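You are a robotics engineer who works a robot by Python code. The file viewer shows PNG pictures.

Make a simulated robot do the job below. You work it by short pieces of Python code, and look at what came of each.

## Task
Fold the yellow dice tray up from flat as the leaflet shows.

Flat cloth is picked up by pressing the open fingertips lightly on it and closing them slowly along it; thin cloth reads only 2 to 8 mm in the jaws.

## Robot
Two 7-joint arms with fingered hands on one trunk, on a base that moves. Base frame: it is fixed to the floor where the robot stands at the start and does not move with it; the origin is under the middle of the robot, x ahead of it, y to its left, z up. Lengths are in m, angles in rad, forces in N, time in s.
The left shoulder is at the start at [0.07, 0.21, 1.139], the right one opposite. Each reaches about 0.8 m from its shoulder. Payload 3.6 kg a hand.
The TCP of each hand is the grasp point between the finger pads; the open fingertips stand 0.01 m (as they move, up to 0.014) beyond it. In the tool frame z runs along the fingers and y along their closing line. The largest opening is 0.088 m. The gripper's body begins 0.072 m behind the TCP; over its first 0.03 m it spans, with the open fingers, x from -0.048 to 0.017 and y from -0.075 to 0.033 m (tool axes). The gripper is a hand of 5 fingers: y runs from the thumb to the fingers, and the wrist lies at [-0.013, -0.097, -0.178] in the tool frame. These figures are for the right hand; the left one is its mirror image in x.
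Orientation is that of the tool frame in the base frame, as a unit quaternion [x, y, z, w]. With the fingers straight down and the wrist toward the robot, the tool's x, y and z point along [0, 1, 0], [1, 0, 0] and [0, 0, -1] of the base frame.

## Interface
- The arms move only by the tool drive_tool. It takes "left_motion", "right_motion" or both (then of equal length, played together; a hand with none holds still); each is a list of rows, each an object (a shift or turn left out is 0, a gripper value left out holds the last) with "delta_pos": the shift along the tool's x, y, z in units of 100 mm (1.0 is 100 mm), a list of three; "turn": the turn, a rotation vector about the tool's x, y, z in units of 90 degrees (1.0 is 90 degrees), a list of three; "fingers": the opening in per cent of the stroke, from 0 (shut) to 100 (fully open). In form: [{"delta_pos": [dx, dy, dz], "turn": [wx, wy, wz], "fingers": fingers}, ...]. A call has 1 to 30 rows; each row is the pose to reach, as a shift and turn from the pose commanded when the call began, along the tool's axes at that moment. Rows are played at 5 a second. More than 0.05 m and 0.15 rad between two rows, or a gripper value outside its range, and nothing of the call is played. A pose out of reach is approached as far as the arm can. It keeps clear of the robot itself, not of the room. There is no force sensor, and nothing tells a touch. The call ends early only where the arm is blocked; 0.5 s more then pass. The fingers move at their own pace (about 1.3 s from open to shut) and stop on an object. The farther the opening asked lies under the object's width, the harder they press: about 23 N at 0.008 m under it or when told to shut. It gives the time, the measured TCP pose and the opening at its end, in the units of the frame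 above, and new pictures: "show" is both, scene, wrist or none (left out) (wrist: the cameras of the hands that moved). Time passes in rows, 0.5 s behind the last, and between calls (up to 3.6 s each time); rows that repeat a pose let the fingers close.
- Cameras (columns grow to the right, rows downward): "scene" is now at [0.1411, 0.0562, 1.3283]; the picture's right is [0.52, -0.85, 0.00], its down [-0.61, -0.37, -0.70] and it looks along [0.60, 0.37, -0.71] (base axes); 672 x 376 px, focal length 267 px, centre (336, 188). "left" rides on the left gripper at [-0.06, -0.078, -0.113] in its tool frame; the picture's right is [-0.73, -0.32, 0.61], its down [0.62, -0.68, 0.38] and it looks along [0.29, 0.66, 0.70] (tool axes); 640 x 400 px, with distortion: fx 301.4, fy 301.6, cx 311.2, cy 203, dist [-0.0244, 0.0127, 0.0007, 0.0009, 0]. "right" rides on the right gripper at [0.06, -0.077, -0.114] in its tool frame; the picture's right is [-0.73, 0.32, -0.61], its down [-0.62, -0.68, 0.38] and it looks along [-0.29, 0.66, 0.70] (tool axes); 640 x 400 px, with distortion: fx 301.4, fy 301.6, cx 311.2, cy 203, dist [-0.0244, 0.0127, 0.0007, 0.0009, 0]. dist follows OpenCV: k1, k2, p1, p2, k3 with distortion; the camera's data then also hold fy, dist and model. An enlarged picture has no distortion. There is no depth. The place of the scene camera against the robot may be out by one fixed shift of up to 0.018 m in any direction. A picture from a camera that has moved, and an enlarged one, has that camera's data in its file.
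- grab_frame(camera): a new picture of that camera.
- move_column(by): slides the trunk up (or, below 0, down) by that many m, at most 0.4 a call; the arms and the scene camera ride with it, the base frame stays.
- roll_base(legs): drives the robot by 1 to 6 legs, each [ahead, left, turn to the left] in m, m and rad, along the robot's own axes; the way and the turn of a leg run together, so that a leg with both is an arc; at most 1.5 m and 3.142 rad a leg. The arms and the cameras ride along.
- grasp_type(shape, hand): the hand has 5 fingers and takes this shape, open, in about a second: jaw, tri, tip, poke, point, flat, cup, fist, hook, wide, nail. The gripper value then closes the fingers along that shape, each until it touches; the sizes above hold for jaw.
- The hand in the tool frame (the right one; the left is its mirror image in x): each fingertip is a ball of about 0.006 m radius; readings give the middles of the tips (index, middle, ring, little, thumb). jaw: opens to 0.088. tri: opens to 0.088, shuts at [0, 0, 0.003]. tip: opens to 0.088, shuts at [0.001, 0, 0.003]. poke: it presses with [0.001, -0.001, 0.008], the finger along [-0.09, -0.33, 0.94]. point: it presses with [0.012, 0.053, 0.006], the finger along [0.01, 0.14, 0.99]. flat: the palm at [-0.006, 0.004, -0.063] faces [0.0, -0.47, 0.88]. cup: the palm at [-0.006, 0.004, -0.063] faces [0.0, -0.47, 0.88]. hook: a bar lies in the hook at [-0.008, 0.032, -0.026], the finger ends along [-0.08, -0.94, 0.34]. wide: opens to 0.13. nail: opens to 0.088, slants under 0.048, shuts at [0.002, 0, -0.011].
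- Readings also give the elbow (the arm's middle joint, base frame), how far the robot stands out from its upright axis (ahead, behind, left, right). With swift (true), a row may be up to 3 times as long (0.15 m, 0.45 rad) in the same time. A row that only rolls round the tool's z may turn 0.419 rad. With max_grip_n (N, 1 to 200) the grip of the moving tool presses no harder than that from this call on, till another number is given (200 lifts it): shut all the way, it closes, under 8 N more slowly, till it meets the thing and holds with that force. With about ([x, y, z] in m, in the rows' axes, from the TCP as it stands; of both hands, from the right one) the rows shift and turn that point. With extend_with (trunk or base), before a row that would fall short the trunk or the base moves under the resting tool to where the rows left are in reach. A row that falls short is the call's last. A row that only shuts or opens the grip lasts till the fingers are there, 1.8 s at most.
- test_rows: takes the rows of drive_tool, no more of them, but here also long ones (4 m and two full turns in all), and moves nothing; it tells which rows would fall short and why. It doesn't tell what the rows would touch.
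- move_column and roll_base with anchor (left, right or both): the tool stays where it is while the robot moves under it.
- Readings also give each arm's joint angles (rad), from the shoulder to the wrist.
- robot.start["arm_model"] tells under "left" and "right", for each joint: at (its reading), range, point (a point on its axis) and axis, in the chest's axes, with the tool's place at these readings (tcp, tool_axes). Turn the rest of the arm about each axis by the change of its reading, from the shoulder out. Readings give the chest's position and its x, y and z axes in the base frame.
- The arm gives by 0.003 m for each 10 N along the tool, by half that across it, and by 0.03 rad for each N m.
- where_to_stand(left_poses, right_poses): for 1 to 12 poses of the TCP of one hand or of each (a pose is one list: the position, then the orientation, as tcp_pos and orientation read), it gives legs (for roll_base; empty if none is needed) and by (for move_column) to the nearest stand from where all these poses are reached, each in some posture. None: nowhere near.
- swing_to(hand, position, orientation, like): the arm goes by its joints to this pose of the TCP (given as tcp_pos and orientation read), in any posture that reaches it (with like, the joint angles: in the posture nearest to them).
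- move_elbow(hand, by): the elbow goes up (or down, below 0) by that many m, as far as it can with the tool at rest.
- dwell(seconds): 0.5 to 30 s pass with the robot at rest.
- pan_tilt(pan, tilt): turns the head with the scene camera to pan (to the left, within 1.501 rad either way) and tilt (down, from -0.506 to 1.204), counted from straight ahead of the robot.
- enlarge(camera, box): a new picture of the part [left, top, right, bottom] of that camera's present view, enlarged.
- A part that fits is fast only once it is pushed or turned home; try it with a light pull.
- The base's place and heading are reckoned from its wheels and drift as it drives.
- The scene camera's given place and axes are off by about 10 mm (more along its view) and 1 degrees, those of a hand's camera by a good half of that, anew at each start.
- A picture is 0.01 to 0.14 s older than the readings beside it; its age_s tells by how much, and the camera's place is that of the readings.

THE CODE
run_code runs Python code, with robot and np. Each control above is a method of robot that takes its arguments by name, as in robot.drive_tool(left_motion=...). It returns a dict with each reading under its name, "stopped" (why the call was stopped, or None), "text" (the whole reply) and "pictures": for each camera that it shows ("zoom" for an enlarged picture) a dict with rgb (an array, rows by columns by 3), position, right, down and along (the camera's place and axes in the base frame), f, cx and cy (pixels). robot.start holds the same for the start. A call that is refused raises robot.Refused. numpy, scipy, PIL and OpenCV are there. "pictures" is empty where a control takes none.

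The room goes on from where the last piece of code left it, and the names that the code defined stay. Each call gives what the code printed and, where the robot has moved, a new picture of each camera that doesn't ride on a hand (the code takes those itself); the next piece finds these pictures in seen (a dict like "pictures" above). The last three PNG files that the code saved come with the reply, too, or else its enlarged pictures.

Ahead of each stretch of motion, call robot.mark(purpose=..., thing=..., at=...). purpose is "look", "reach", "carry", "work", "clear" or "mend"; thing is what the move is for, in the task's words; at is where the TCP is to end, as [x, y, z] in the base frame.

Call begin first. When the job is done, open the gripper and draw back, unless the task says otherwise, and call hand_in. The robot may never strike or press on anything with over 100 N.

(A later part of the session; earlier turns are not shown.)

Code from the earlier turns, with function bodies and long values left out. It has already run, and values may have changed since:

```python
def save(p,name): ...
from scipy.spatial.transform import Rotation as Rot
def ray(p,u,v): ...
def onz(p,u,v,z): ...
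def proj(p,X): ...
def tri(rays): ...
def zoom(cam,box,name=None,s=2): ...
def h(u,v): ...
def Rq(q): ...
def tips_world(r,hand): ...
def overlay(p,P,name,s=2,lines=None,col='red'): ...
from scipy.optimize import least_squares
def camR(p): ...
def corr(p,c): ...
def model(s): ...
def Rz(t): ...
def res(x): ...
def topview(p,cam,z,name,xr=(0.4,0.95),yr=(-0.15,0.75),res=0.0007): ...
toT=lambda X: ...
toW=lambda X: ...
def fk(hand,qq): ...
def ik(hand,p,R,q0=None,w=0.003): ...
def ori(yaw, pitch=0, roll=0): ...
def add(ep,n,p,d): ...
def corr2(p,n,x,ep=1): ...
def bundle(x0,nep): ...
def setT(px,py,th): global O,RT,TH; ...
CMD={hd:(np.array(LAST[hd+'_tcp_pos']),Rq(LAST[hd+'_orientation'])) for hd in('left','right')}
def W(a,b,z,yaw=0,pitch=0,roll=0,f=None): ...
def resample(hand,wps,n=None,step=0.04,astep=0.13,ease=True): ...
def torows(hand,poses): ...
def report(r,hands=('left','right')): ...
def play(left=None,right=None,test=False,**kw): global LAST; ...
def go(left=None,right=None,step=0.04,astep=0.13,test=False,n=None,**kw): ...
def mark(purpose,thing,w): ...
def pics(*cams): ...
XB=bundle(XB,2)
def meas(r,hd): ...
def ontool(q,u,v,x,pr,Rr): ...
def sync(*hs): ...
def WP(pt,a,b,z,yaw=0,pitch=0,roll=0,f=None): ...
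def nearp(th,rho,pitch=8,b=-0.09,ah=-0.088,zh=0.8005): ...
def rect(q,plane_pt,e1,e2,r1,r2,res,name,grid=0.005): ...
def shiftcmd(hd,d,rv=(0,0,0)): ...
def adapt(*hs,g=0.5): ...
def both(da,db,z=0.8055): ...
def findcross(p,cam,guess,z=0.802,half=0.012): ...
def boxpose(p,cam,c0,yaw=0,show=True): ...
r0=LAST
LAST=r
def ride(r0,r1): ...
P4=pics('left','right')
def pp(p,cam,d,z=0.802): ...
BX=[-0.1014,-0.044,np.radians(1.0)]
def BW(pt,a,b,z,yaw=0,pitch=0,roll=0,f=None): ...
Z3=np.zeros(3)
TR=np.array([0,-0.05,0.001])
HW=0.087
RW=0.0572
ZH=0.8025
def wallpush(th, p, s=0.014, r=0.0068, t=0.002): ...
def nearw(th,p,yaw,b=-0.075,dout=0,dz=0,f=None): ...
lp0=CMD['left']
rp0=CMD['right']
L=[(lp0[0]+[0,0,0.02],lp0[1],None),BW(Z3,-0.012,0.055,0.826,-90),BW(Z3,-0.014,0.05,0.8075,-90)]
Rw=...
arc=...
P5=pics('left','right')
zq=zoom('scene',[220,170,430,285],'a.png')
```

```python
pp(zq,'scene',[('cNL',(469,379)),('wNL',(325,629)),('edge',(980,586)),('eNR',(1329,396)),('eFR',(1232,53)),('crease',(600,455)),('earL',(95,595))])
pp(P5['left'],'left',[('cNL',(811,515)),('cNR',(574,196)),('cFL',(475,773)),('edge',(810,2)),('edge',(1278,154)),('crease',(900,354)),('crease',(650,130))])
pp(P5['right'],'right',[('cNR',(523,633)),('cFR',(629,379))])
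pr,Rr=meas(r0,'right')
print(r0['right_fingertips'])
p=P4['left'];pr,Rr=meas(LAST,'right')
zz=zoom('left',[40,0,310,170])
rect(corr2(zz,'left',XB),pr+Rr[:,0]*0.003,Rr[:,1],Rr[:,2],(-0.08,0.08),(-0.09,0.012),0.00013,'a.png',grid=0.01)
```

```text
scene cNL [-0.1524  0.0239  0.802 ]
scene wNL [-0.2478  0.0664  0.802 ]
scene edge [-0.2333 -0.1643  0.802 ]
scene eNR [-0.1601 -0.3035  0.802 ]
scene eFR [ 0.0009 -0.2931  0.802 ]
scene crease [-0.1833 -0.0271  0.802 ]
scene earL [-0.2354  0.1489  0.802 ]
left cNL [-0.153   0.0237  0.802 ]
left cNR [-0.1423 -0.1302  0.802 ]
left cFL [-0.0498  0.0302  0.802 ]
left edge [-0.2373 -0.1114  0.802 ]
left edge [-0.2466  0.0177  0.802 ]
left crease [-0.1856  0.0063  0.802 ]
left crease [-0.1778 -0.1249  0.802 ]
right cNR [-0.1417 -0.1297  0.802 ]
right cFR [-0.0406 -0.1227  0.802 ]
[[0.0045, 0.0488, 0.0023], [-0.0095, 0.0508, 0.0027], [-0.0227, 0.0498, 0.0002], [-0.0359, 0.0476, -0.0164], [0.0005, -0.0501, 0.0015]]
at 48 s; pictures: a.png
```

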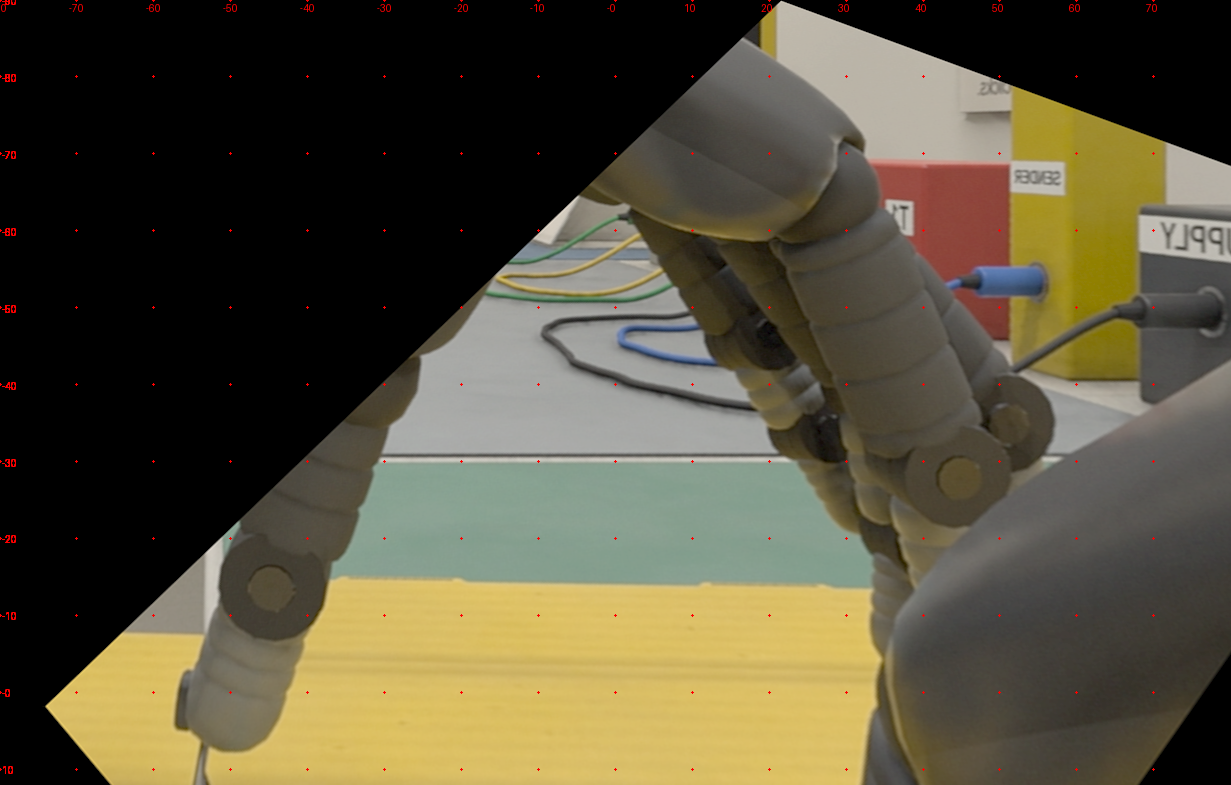

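```python
BX=[-0.0963,-0.0497,np.radians(3.8)]
mark('mend','near long wall of the dice tray',CMD['right'][0])
r=robot.grasp_type(shape='flat',hand='right');LAST=r;report(r);print(r['right_fingertips'],r['right_gripper_width'])
P5=pics('left','right');zq=zoom('scene',[280,150,430,260],'a.png')
```

```text
t 49.0 stopped: None
left T [-0.1137 -0.0002  0.8111] err mm [ 0.8 -3.3  2.4] rot [-0.008 -0.001 -0.003] w 0.0875 q [0.634, 0.539, -0.941, 1.515, 1.33, -1.124, -0.96] elbow [-0.34  0.28  1.02]
right T [-0.1211 -0.1188  0.8433] err mm [ 2.   0.5 -2. ] rot [0.    0.    0.002] w 0.0 q [0.052, -0.063, -0.436, 1.936, -0.279, -1.408, 0.37] elbow [-0.47 -0.25  0.93]
[[0.0088, 0.0756, -0.015], [-0.0093, 0.0865, -0.0146], [-0.0271, 0.079, -0.0172], [-0.0449, 0.0612, -0.0268], [0.0408, 0.0428, -0.0365]] 0.0
at 49 s; pictures: scene, left.png, right.png, a.png
```

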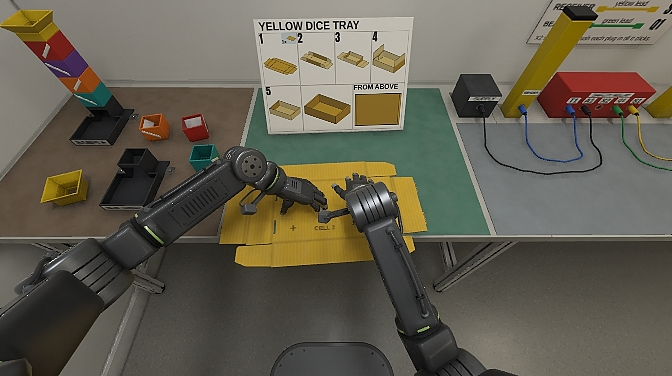

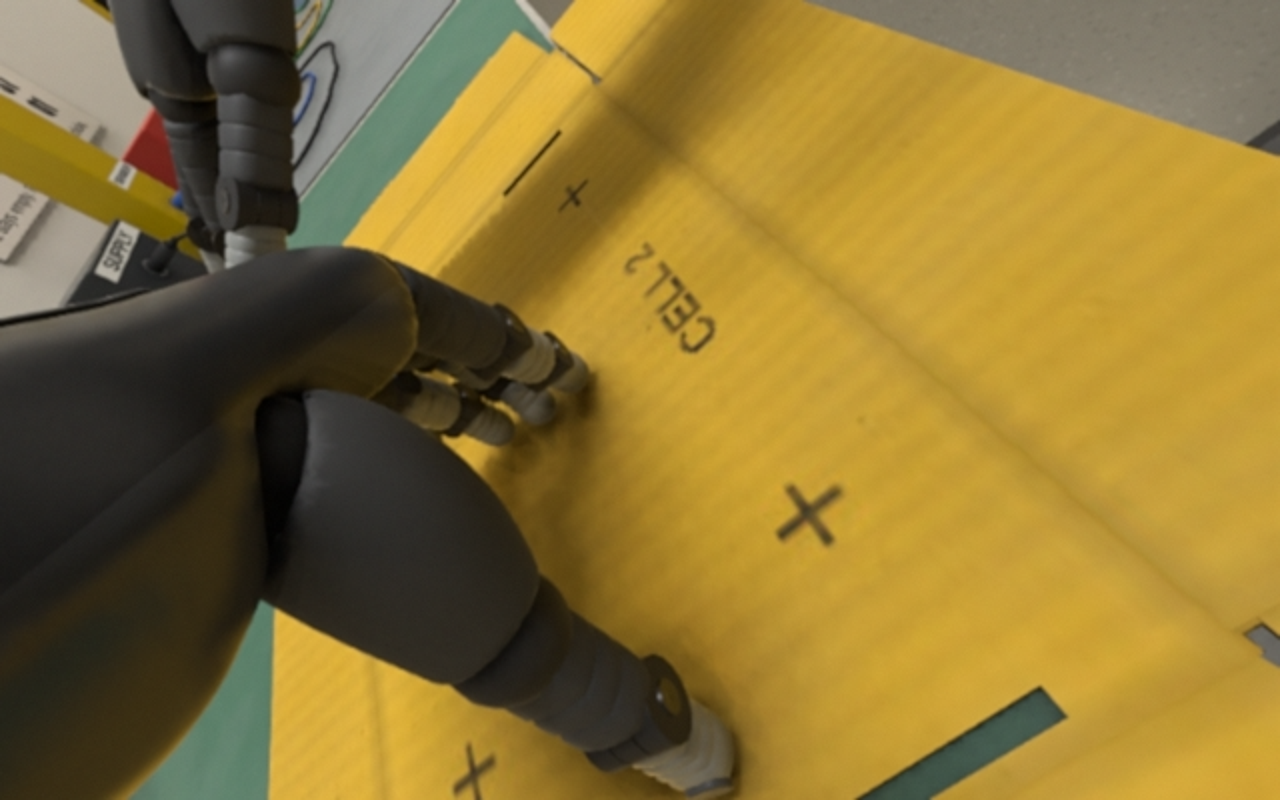

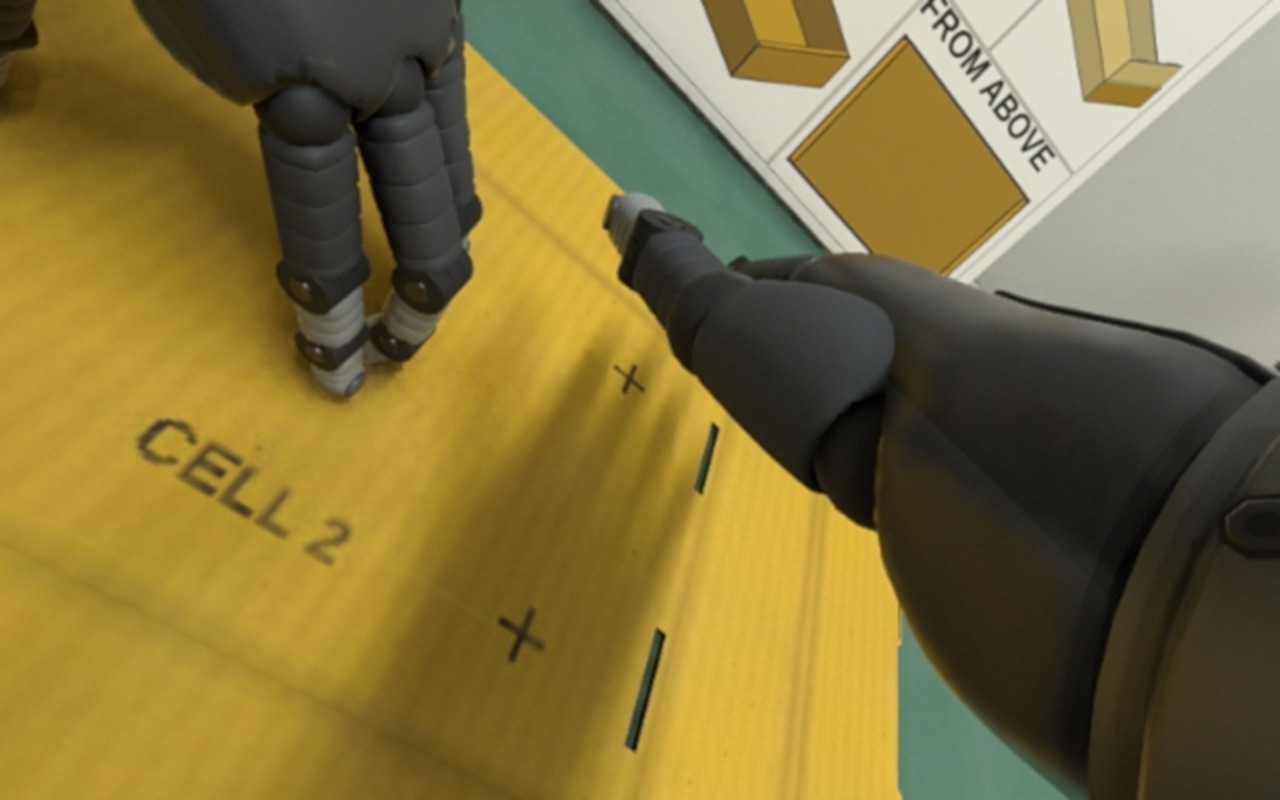

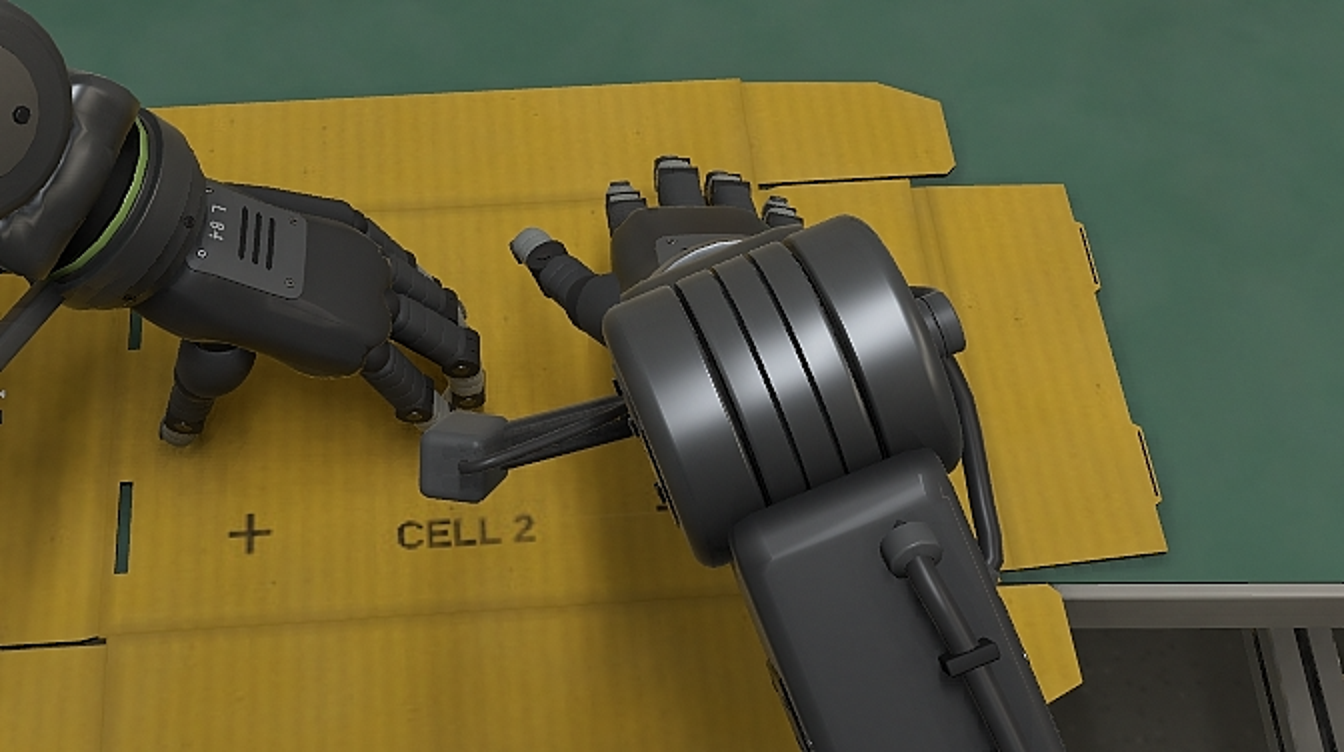

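```python
shiftcmd('right',(0.002,0.0005,-0.002))
FLAT=np.array([[0.0088,0.0756,-0.015],[-0.0093,0.0865,-0.0146],[-0.0271,0.079,-0.0172],[-0.0449,0.0612,-0.0268]])
def push(balls,ref,hinge,out,th,rho,yaw,pitch,roll=0,gap=0.0085,f=None,dz=0,dout=0):
    # blank frame; hinge=(a,b) point, out=unit (a,b) pointing outward when flat; balls pushed against the outer face
    T=np.radians(th);o_=np.array([out[0],out[1],0.]);k=np.array([0,0,1.])
    e=np.cos(T)*o_+np.sin(T)*k;n=np.sin(T)*o_-np.cos(T)*k
    B=(balls-balls[ref])@ori(yaw,pitch,roll).T
    c=np.array([hinge[0],hinge[1],ZH])+rho*e+(gap-(B@n).min())*n+dz*k+dout*o_
    return BW(balls[ref],c[0],c[1],c[2],yaw,pitch,roll,f)
def nf(th,rho=0.04,pitch=33,yaw=42,**k): return push(FLAT,1,(-HW,-0.045),(-1,0),th,rho,yaw,pitch,**k)
Rw=[BW(FLAT[1],-0.04,-0.085,0.87,15,12),nf(0,0.075,dz=0.045,pitch=30),nf(0,0.085,dz=-0.012),nf(0,0.04,dz=-0.012)]
arc=[nf(th,0.04,np.interp(th,[30,120],[33,15]),np.interp(th,[30,120],[42,35])) for th in(-5,5,15,25,35,45,57,70,83,96,108,120)]
t=play(right=resample('right',Rw,resample('right',Rw))+arc,test=True)
print(resample('right',Rw))
for w in Rw+arc[::4]:
    p=(w[0]-np.array(LAST['chest position']))@np.array(LAST['chest axes']).T;Rc=np.array(LAST['chest axes'])@w[1]
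    qq,e,mg=ik('right',p,Rc,[0.6,0.6,-1.5,1.9,-0.9,-1.0,1.5]);print(qq.round(2),round(e,4),round(mg,2),fk('right',qq)[2][3].round(2),fk('right',qq)[2][5].round(2))
```

```text
every row is in reach
right fingertips at the last pose, as now bent (base frame): [[0.488, 0.151, 0.84], [0.509, 0.149, 0.843], [0.517, 0.131, 0.843], [0.519, 0.104, 0.848], [0.44, 0.141, 0.853]]
11
[-0.19  0.48 -0.61  2.27 -0.11 -1.05  0.51] 0.0 0.24 [ 0.04 -0.34 -0.28] [ 0.25 -0.14 -0.23]
[-0.18  0.94 -1.03  2.09 -1.18 -0.32  1.59] 0.0 0.42 [ 0.05 -0.44 -0.2 ] [ 0.16 -0.21 -0.34]
[ 0.09  0.88 -1.43  1.81 -1.69 -0.54  2.18] 0.0 0.7 [ 0.09 -0.43 -0.22] [ 0.15 -0.21 -0.41]
[ 0.17  0.84 -1.4   1.76 -1.65 -0.46  2.22] 0.0 0.76 [ 0.11 -0.42 -0.22] [ 0.2  -0.21 -0.41]
[ 0.14  0.85 -1.35  1.79 -1.62 -0.43  2.18] 0.0 0.72 [ 0.11 -0.42 -0.22] [ 0.2  -0.21 -0.4 ]
[-0.34  0.7  -0.69  1.93 -0.57 -0.02  0.86] 0.0 0.59 [ 0.01 -0.39 -0.24] [ 0.2  -0.21 -0.37]
[ 0.    0.89 -1.05  2.14 -0.4  -0.48  0.96] 0.0 0.37 [ 0.08 -0.43 -0.21] [ 0.21 -0.19 -0.3 ]
at 49 s; pictures: scene
```

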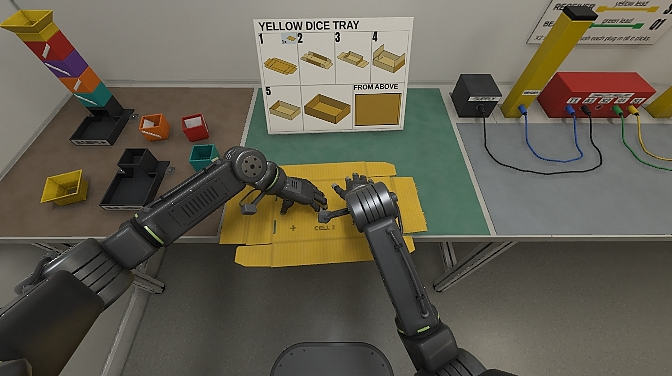

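```python
mark('reach','near long wall of the dice tray',Rw[-1])
a=resample('right',Rw,12)
r=play(right=a);print(toT(tips_world(LAST,'right')))
e=(meas(r,'right')[0]-CMD['right'][0])
if np.linalg.norm(e)<0.007 and not r['stopped']:
    adapt('right',g=0.7)
    mark('work','near long wall of the dice tray',arc[-1])
    r=play(right=arc[:6]);print(toT(tips_world(LAST,'right')),r['right_fingertips'])
P5=pics('left','right');zq=zoom('scene',[220,170,430,285],'a.png')
```

```text
t 52.0 stopped: None
left T [-0.1137  0.0001  0.8117] err mm [ 0.7 -3.   3. ] rot [-0.011 -0.003 -0.004] w 0.0878 q [0.634, 0.539, -0.939, 1.511, 1.332, -1.122, -0.963] elbow [-0.34  0.28  1.02]
right T [-0.2725 -0.1453  0.7219] err mm [-0.8 -2.5 -0.7] rot [ 0.007  0.002 -0.001] w 0.0 q [-0.321, 0.63, -0.693, 1.751, -0.045, 0.129, 0.291] elbow [-0.57 -0.44  0.98]
NOTE ["right joints allow a turn about the tool's z of: [1.047, -2.094]"]
[[-0.2396 -0.0977  0.7849]
 [-0.2205 -0.1051  0.7838]
 [-0.2115 -0.1237  0.7831]
 [-0.2142 -0.1518  0.7818]
 [-0.2838 -0.1097  0.78  ]]
t 53.9 stopped: None
left T [-0.1135  0.0018  0.8151] err mm [ 0.9 -1.3  6.4] rot [-0.015 -0.004 -0.004] w 0.0819 q [0.634, 0.543, -0.934, 1.517, 1.339, -1.122, -0.963] elbow [-0.33  0.28  1.02]
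right T [-0.2725 -0.145   0.7646] err mm [-1.4 -1.3 -2.2] rot [ 0.001  0.017 -0.001] w 0.0 q [-0.344, 0.7, -0.675, 1.972, -0.012, -0.103, 0.316] elbow [-0.57 -0.46  0.99]
NOTE ["right joints allow a turn about the tool's z of: [0.873, -1.745]"]
[[-0.2355 -0.0955  0.8237]
 [-0.2165 -0.1028  0.8194]
 [-0.2096 -0.1226  0.8157]
 [-0.2108 -0.1499  0.8203]
 [-0.2801 -0.1067  0.8216]] [[0.01, 0.0822, -0.0214], [-0.0086, 0.0875, -0.0138], [-0.0276, 0.078, -0.0152], [-0.0461, 0.0629, -0.0292], [0.0333, 0.0465, -0.0388]]
at 54 s; pictures: scene, left.png, right.png, a.png
```

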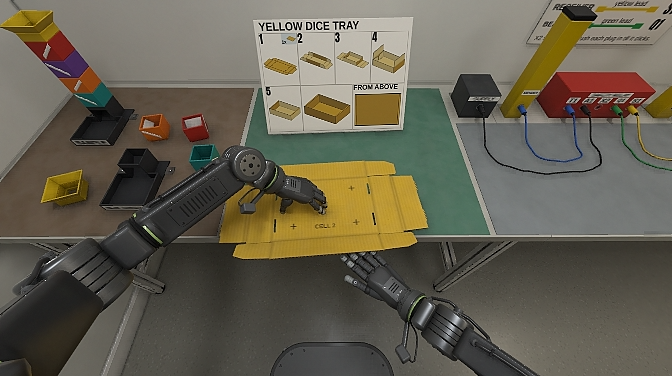

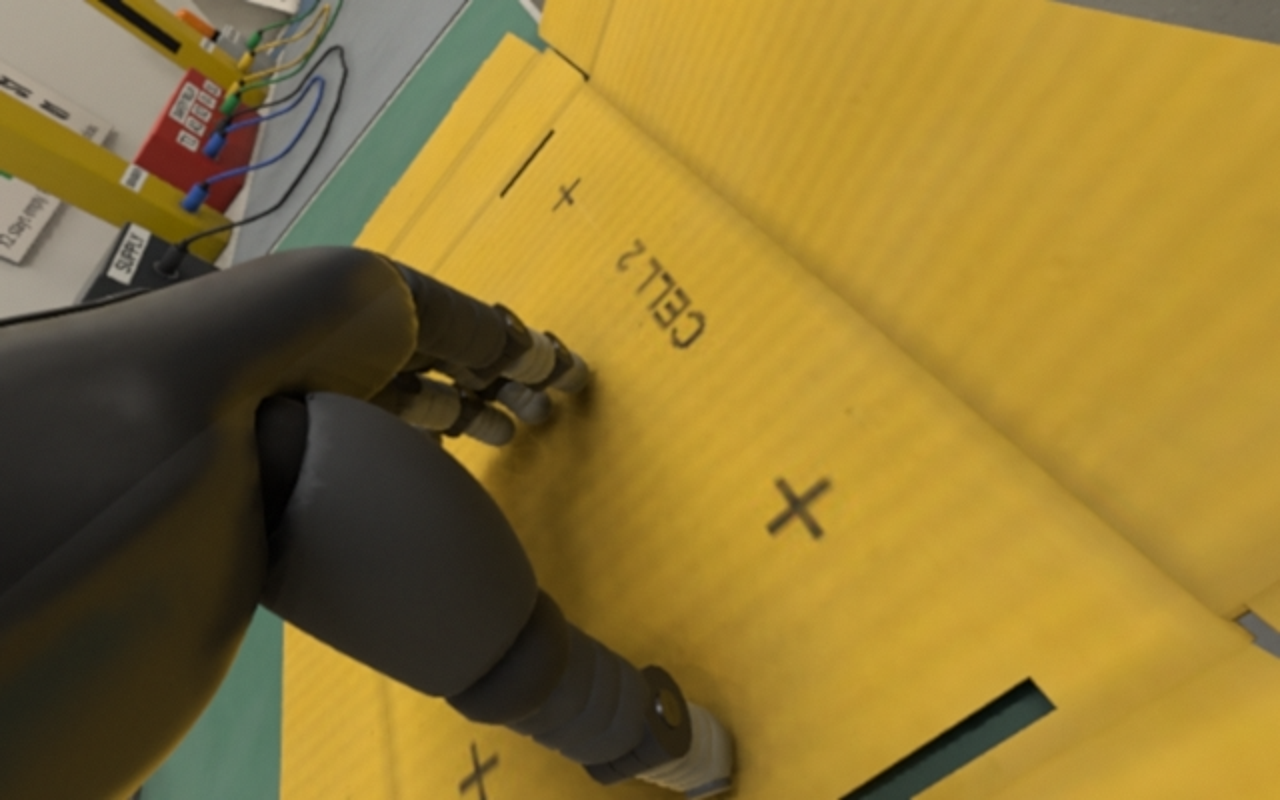

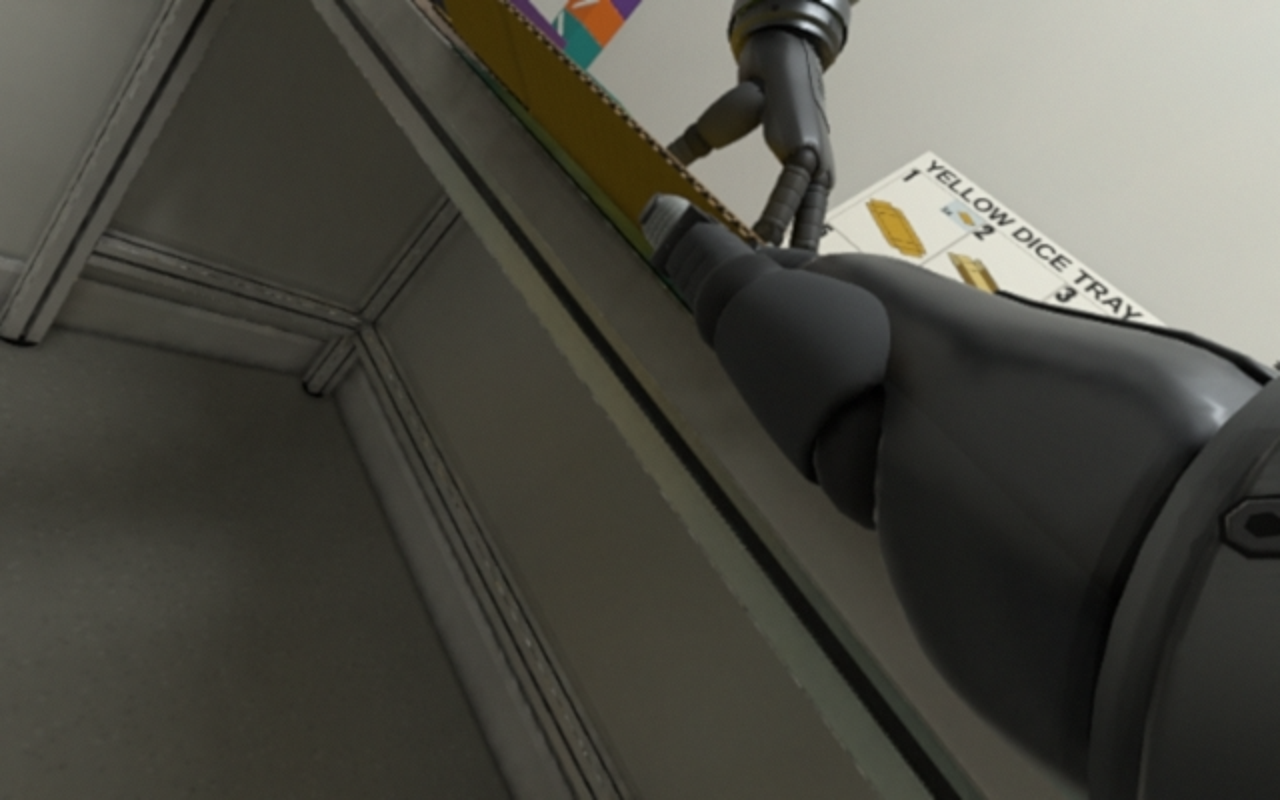

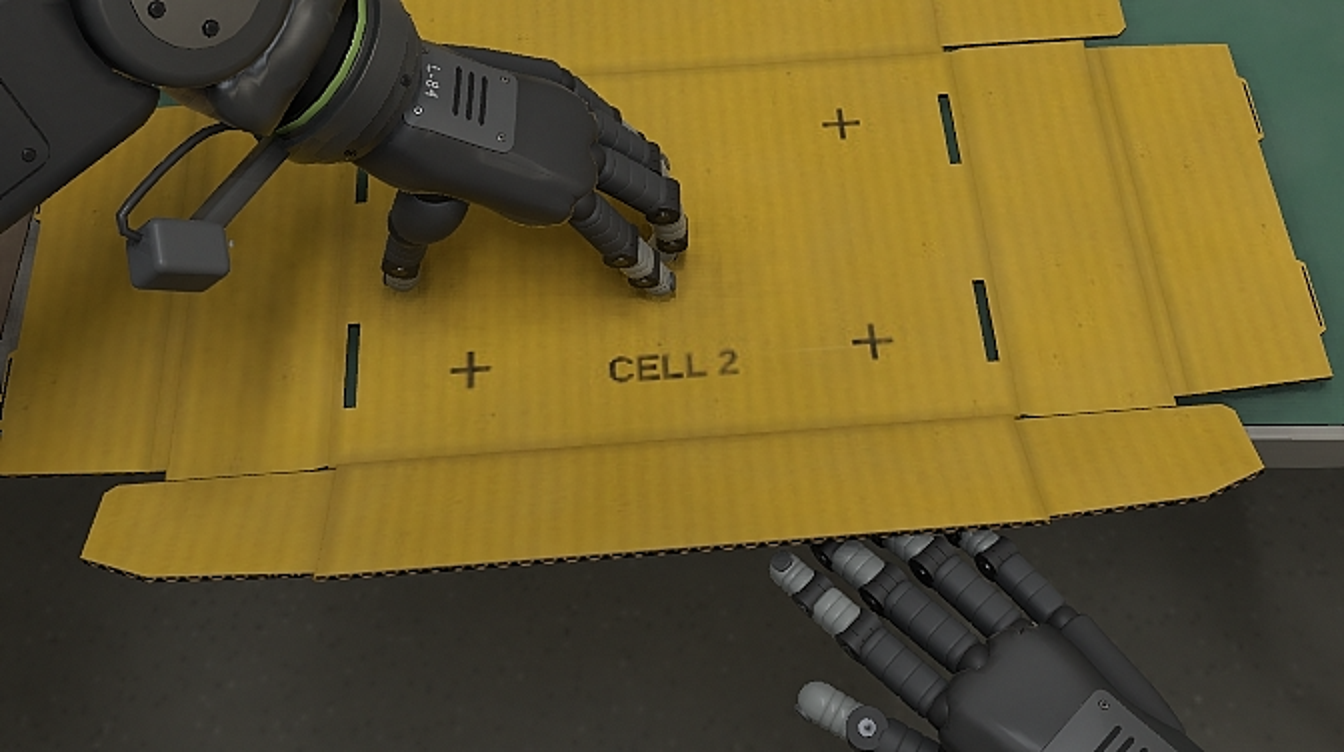

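```python
def Rax(ax,t): return Rot.from_rotvec(np.array(ax,float)*t).as_matrix()
HE=0.1295;HEAR=0.1262;RO=0.058;BR=0.0062;RI=0.055
def tray(s):
    # s: a,b,z,yaw,tiltA(about b axis, + lifts the near side),tiltB, angles in degrees
    R=Rz(np.radians(s['yaw']))@Rax([0,1,0],np.radians(s.get('ta',0)))@Rax([1,0,0],np.radians(s.get('tb',0)));c=np.array([s['a'],s['b'],s.get('z',0.8022)])
    P={};poly={}
    for k,sa in(('F',1),('N',-1)):
        t=np.radians(s.get('w'+k,0));e=np.array([sa*np.cos(t),0,np.sin(t)]);nin=np.array([-sa*np.sin(t),0,np.cos(t)]);h0=np.array([sa*HW,0,0])
        for l,sb in(('L',1),('R',-1)):
            B=np.array([0,sb,0.]);P['c'+k+l]=np.array([sa*0.0517,sb*0.0769,0]);P['b'+k+l]=h0+B*HEAR
            P['w'+k+l]=h0+B*0.1255+e*RW
            u=np.radians(s.get('e'+k+l,0));d=np.cos(u)*B+np.sin(u)*nin;g=h0+B*HEAR
            E=[g+e*0.002,g+e*0.002+d*0.0785,g+e*0.005+d*0.0812,g+e*0.039+d*0.0812,g+e*0.052+d*0.056,g+e*0.055]
            P['t'+k+l]=E[3];P['u'+k+l]=E[4];P['v'+k+l]=E[2];poly['e'+k+l]=E+[E[0]]
            poly['s'+k+l]=[np.array([sa*x,sb*y,0]) for x,y in((0.028,0.1197),(0.064,0.1197),(0.064,0.1243),(0.028,0.1243),(0.028,0.1197))]
            poly['c1'+k+l]=[P['c'+k+l]+[0.007,0,0],P['c'+k+l]-[0.007,0,0]];poly['c2'+k+l]=[P['c'+k+l]+[0,0.007,0],P['c'+k+l]-[0,0.007,0]]
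        poly['w'+k]=[P['b'+k+'L'],P['w'+k+'L'],P['w'+k+'R'],P['b'+k+'R'],P['b'+k+'L']]
    for l,sb in(('L',1),('R',-1)):
        D=lambda t:np.array([0,sb*np.cos(np.radians(t)),np.sin(np.radians(t))]);A=np.array([1.,0,0])
        t1=s.get('o'+l,0);t2=t1+s.get('m'+l,0);t3=t2+s.get('i'+l,0)
        p0=np.array([0,sb*HE,0]);p1=p0+RO*D(t1);p2=p1+BR*D(t2);p3=p2+RI*D(t3)
        for k,sa in(('F',1),('N',-1)): P['o'+k+l]=p1+sa*0.0875*A;P['e'+k+l]=p3+sa*0.0806*A;P['m'+k+l]=p2+sa*0.0828*A
        poly['o'+l]=[p0+0.0875*A,P['oF'+l],P['oN'+l],p0-0.0875*A,p0+0.0875*A]
        poly['i'+l]=[P['mF'+l],P['eF'+l],P['eN'+l],P['mN'+l],P['mF'+l]]
    f=lambda X:toW(np.array(X)@R.T+c)
    return {k:f(v) for k,v in P.items()},{k:f(v) for k,v in poly.items()}
def fit(s,free,obs,lines=()):
    # obs: (picture,cam,{name:(u,v)}); lines: (picture,cam,nameA,nameB,(u,v))
    def res(x):
        t=dict(s);t.update(zip(free,x));P,_=tray(t);r=[]
        for p,cam,d in obs:
            q=corr2(p,cam,XB)
            for k,uv in d.items(): r+=list((proj(q,P[k])[0]-h(*uv))/p['f']*np.linalg.norm(P[k]-q['position'])*1000)
        for p,cam,k1,k2,uv in lines:
            o_,d=ray(corr2(p,cam,XB),*h(*uv));n=np.cross(d,P[k2]-P[k1]);r.append(1000*(P[k1]-o_)@n/np.linalg.norm(n))
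        return np.array(r)
    o_=least_squares(res,[s.get(k,0.8022 if k=='z' else 0) for k in free],x_scale=[0.001 if k in 'abz' else 1 for k in free])
    t=dict(s);t.update(zip(free,[float(v) for v in o_.x]));print({k:round(t[k],4 if k in 'abz' else 1) for k in free},'rms mm',np.sqrt(np.mean(o_.fun**2)).round(2),'max',np.abs(o_.fun).max().round(1));return t
def show(p,cam,s,name):
    q=corr2(p,cam,XB);L=[]
    for v in tray(s)[1].values():
        v=np.concatenate([np.linspace(v[i],v[i+1],8) for i in range(len(v)-1)]);c=(v-q['position'])
        ok=c@q['along']>0.45*np.linalg.norm(c,axis=1)
        if ok.sum()>1: L.append(v[ok])
    overlay(q,None,name,lines=L)
ST=dict(a=-0.096,b=-0.05,yaw=4,wN=45)
ST=fit(ST,['a','b','z','yaw','ta','tb','wN'],[(zq,'scene',dict(cNL=(470,370),cNR=(872,342),cFR=(841,123),wNL=(313,573),wNR=(1048,519),tNL=(81,555),tNR=(1263,464),eNR=(1332,375),eFR=(1227,44))),(P5['left'],'left',dict(cNL=(798,508),cNR=(567,194),cFL=(477,772)))],[(P5['left'],'left','wNL','wNR',(1278,42))])
show(zq,'scene',ST,'a.png');show(P5['right'],'right',ST,'b.png')
```

```text
{'a': -0.0947, 'b': -0.0503, 'z': 0.8057, 'yaw': 4.3, 'ta': 2.2, 'tb': -0.2, 'wN': 27.4} rms mm 0.61 max 1.2
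at 54 s; pictures: a.png, b.png
```

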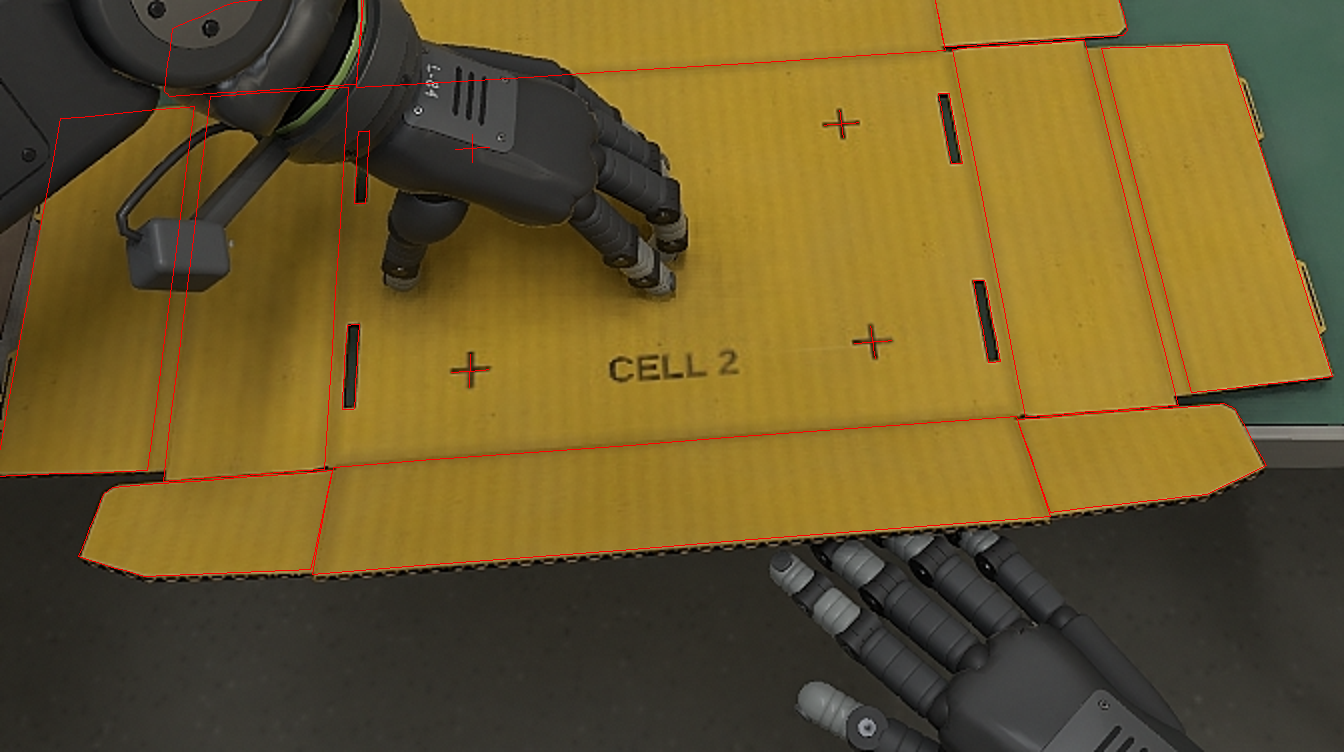

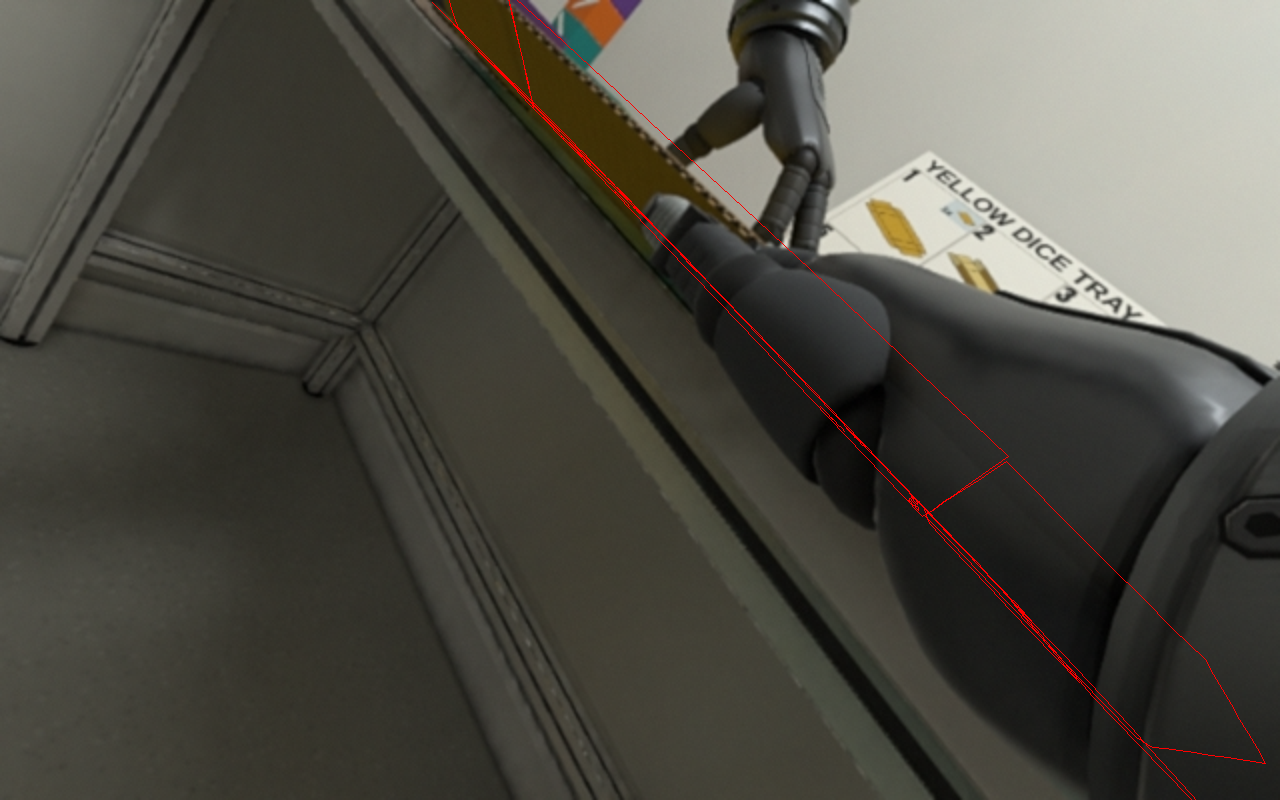

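```python
BX=[-0.0947,-0.0503,np.radians(4.3)]
def nf(th,rho=0.044,pitch=33,yaw=42,b=-0.045,**k): return push(FLAT,1,(-HW,b),(-1,0),th,rho,yaw,pitch,**k)
sched=[(44,-0.03),(44,-0.005),(46,0.02),(52,0.035),(61,0.04),(71,0.04),(82,0.04),(93,0.04),(104,0.04),(114,0.04),(123,0.04),(130,0.04)]
arc=[nf(th,0.044,np.interp(th,[45,130],[30,14]),np.interp(th,[45,130],[41,38]),b) for th,b in sched]
l0=CMD['left'];lp=[(l0[0]-[0,0,min(0.003,0.0015*(i+1))],l0[1],None) for i in range(len(arc))]
t=play(lp,arc,test=True)
if 'every row is in reach' in t['text']:
    mark('work','near long wall of the dice tray',arc[-1])
    r=play(lp[:8],arc[:8]);print(toT(tips_world(LAST,'right')),r['right_fingertips'])
    P5=pics('left','right');zq=zoom('scene',[220,170,430,285],'a.png')
```

```text
every row is in reach
left fingertips at the last pose, as now bent (base frame): [[0.548, 0.214, 0.802], [0.562, 0.216, 0.8], [0.575, 0.219, 0.804], [0.587, 0.224, 0.82], [0.528, 0.311, 0.804]]
right fingertips at the last pose, as now bent (base frame): [[0.474, 0.239, 0.849], [0.494, 0.234, 0.843], [0.504, 0.217, 0.844], [0.509, 0.191, 0.852], [0.433, 0.221, 0.857]]
t 56.4 stopped: None
left T [-0.1109  0.0021  0.8118] err mm [ 3.6 -1.   6.1] rot [-0.013 -0.008  0.012] w 0.0819 q [0.63, 0.539, -0.935, 1.51, 1.326, -1.11, -0.958] elbow [-0.33  0.28  1.01]
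right T [-0.2577 -0.0628  0.8022] err mm [-0.9  0.3 -0.4] rot [-0.004 -0.005  0.005] w 0.0 q [-0.183, 0.492, -0.81, 2.105, -0.033, -0.618, 0.257] elbow [-0.54 -0.41  0.95]
NOTE ["left joints allow a turn about the tool's z of: [1.745, -1.92]", "right joints allow a turn about the tool's z of: [0.698, -4.538]"]
[[-0.2151 -0.0075  0.8516]
 [-0.197  -0.0167  0.8452]
 [-0.1874 -0.0326  0.8583]
 [-0.1918 -0.0623  0.8529]
 [-0.2598 -0.0181  0.8549]] [[0.01, 0.0822, -0.0214], [-0.0091, 0.0861, -0.0129], [-0.0273, 0.0869, -0.0265], [-0.0457, 0.0628, -0.0299], [0.0333, 0.0465, -0.0388]]
at 57 s; pictures: scene, left.png, right.png, a.png
```

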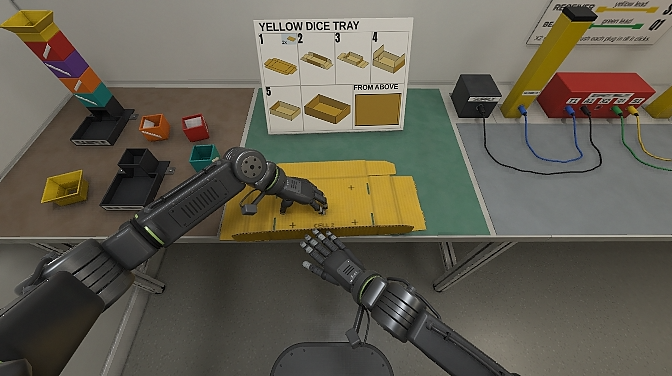

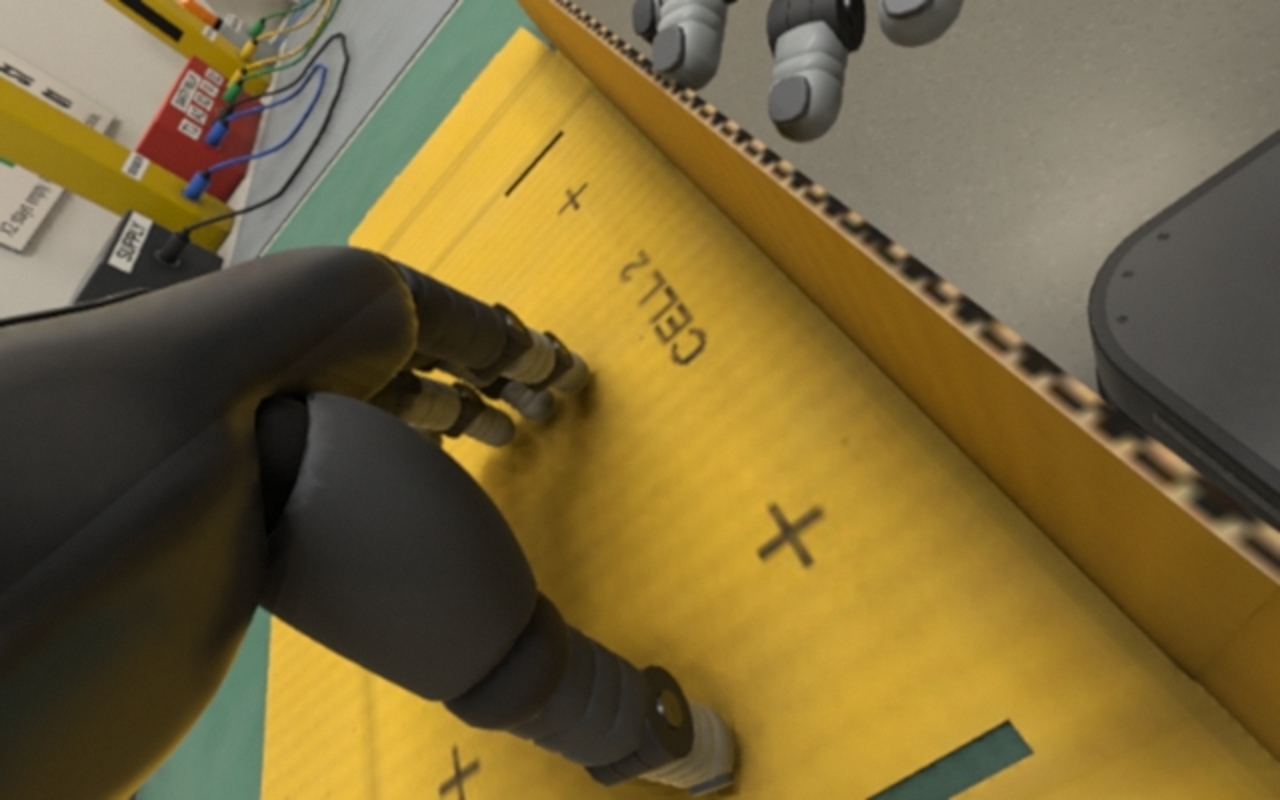

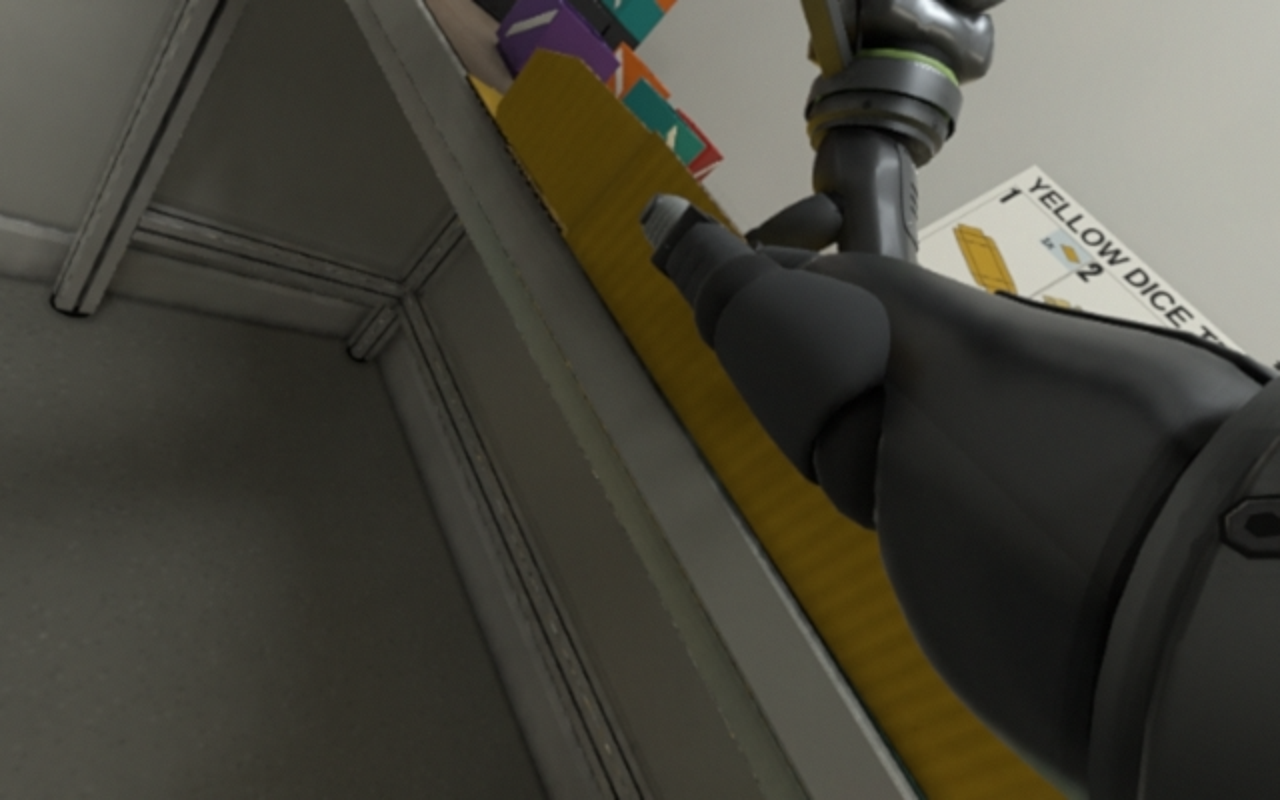

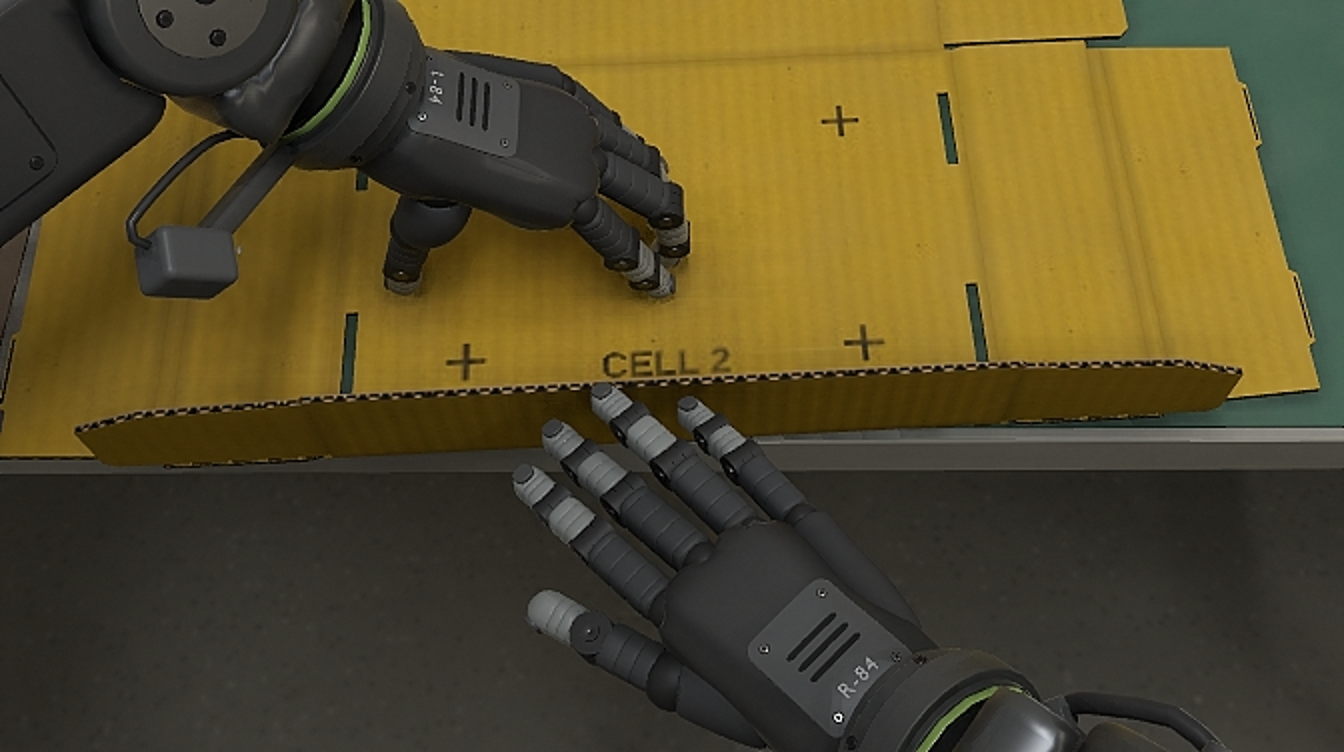

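```python
ST.update(ta=0,tb=0,z=0.8022,wN=90)
ST=fit(ST,['a','b','z','yaw','wN'],[(zq,'scene',dict(cNL=(465,361),cNR=(864,342),cFR=(839,121),tNL=(77,428),tNR=(1241,370),eNR=(1319,389),eFR=(1228,48))),(P5['left'],'left',dict(cNL=(790,535),cNR=(573,198),cFL=(460,773)))],[(P5['left'],'left','wNL','wNR',(1100,435))])
BX=[ST['a'],ST['b'],np.radians(ST['yaw'])]
FL2=np.array(LAST['right_fingertips'][:4])
def nf(th,rho,pitch,yaw,b=0.04,**k): return push(FL2,2,(-HW,b-0.018),(-1,0),th,rho,yaw,pitch,**k)
arc=[nf(th,rho,np.interp(th,[90,130],[21,12]),np.interp(th,[90,130],[39,36])) for th,rho in((90,0.05),(96,0.047),(104,0.046),(112,0.046),(120,0.046),(127,0.046))]
t=play(right=arc,test=True)
if 'every row is in reach' in t['text']:
    mark('work','near long wall of the dice tray',arc[-1])
    r=play(right=arc);print(toT(tips_world(LAST,'right')),r['right_fingertips'])
    P5=pics('left');zq=zoom('scene',[220,170,430,285],'a.png')
```

```text
{'a': -0.0887, 'b': -0.0482, 'z': 0.8014, 'yaw': 3.0, 'wN': 87.2} rms mm 0.38 max 0.8
every row is in reach
right fingertips at the last pose, as now bent (base frame): [[0.473, 0.241, 0.838], [0.492, 0.234, 0.831], [0.503, 0.219, 0.839], [0.505, 0.191, 0.843], [0.431, 0.226, 0.848]]
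t 61.2 stopped: None
left T [-0.1123  0.0021  0.8122] err mm [ 2.1 -0.9  6.5] rot [-0.015 -0.004  0.006] w 0.0822 q [0.63, 0.538, -0.935, 1.51, 1.33, -1.112, -0.963] elbow [-0.34  0.28  1.02]
right T [-0.2347 -0.0569  0.8069] err mm [0.4 1.5 6.9] rot [ 0.011 -0.038  0.002] w 0.0 q [-0.112, 0.382, -0.799, 2.093, -0.04, -0.855, 0.258] elbow [-0.52 -0.38  0.94]
NOTE ["right joints allow a turn about the tool's z of: [0.698, -4.887]"]
[[-0.1841 -0.0018  0.8484]
 [-0.1673 -0.0129  0.8415]
 [-0.1569 -0.0312  0.8511]
 [-0.1651 -0.0581  0.8525]
 [-0.2291 -0.0083  0.8557]] [[0.01, 0.0822, -0.0214], [-0.0091, 0.0861, -0.0129], [-0.03, 0.0851, -0.0228], [-0.0457, 0.0628, -0.0299], [0.0333, 0.0465, -0.0388]]
at 62 s; pictures: scene, left.png, a.png
```

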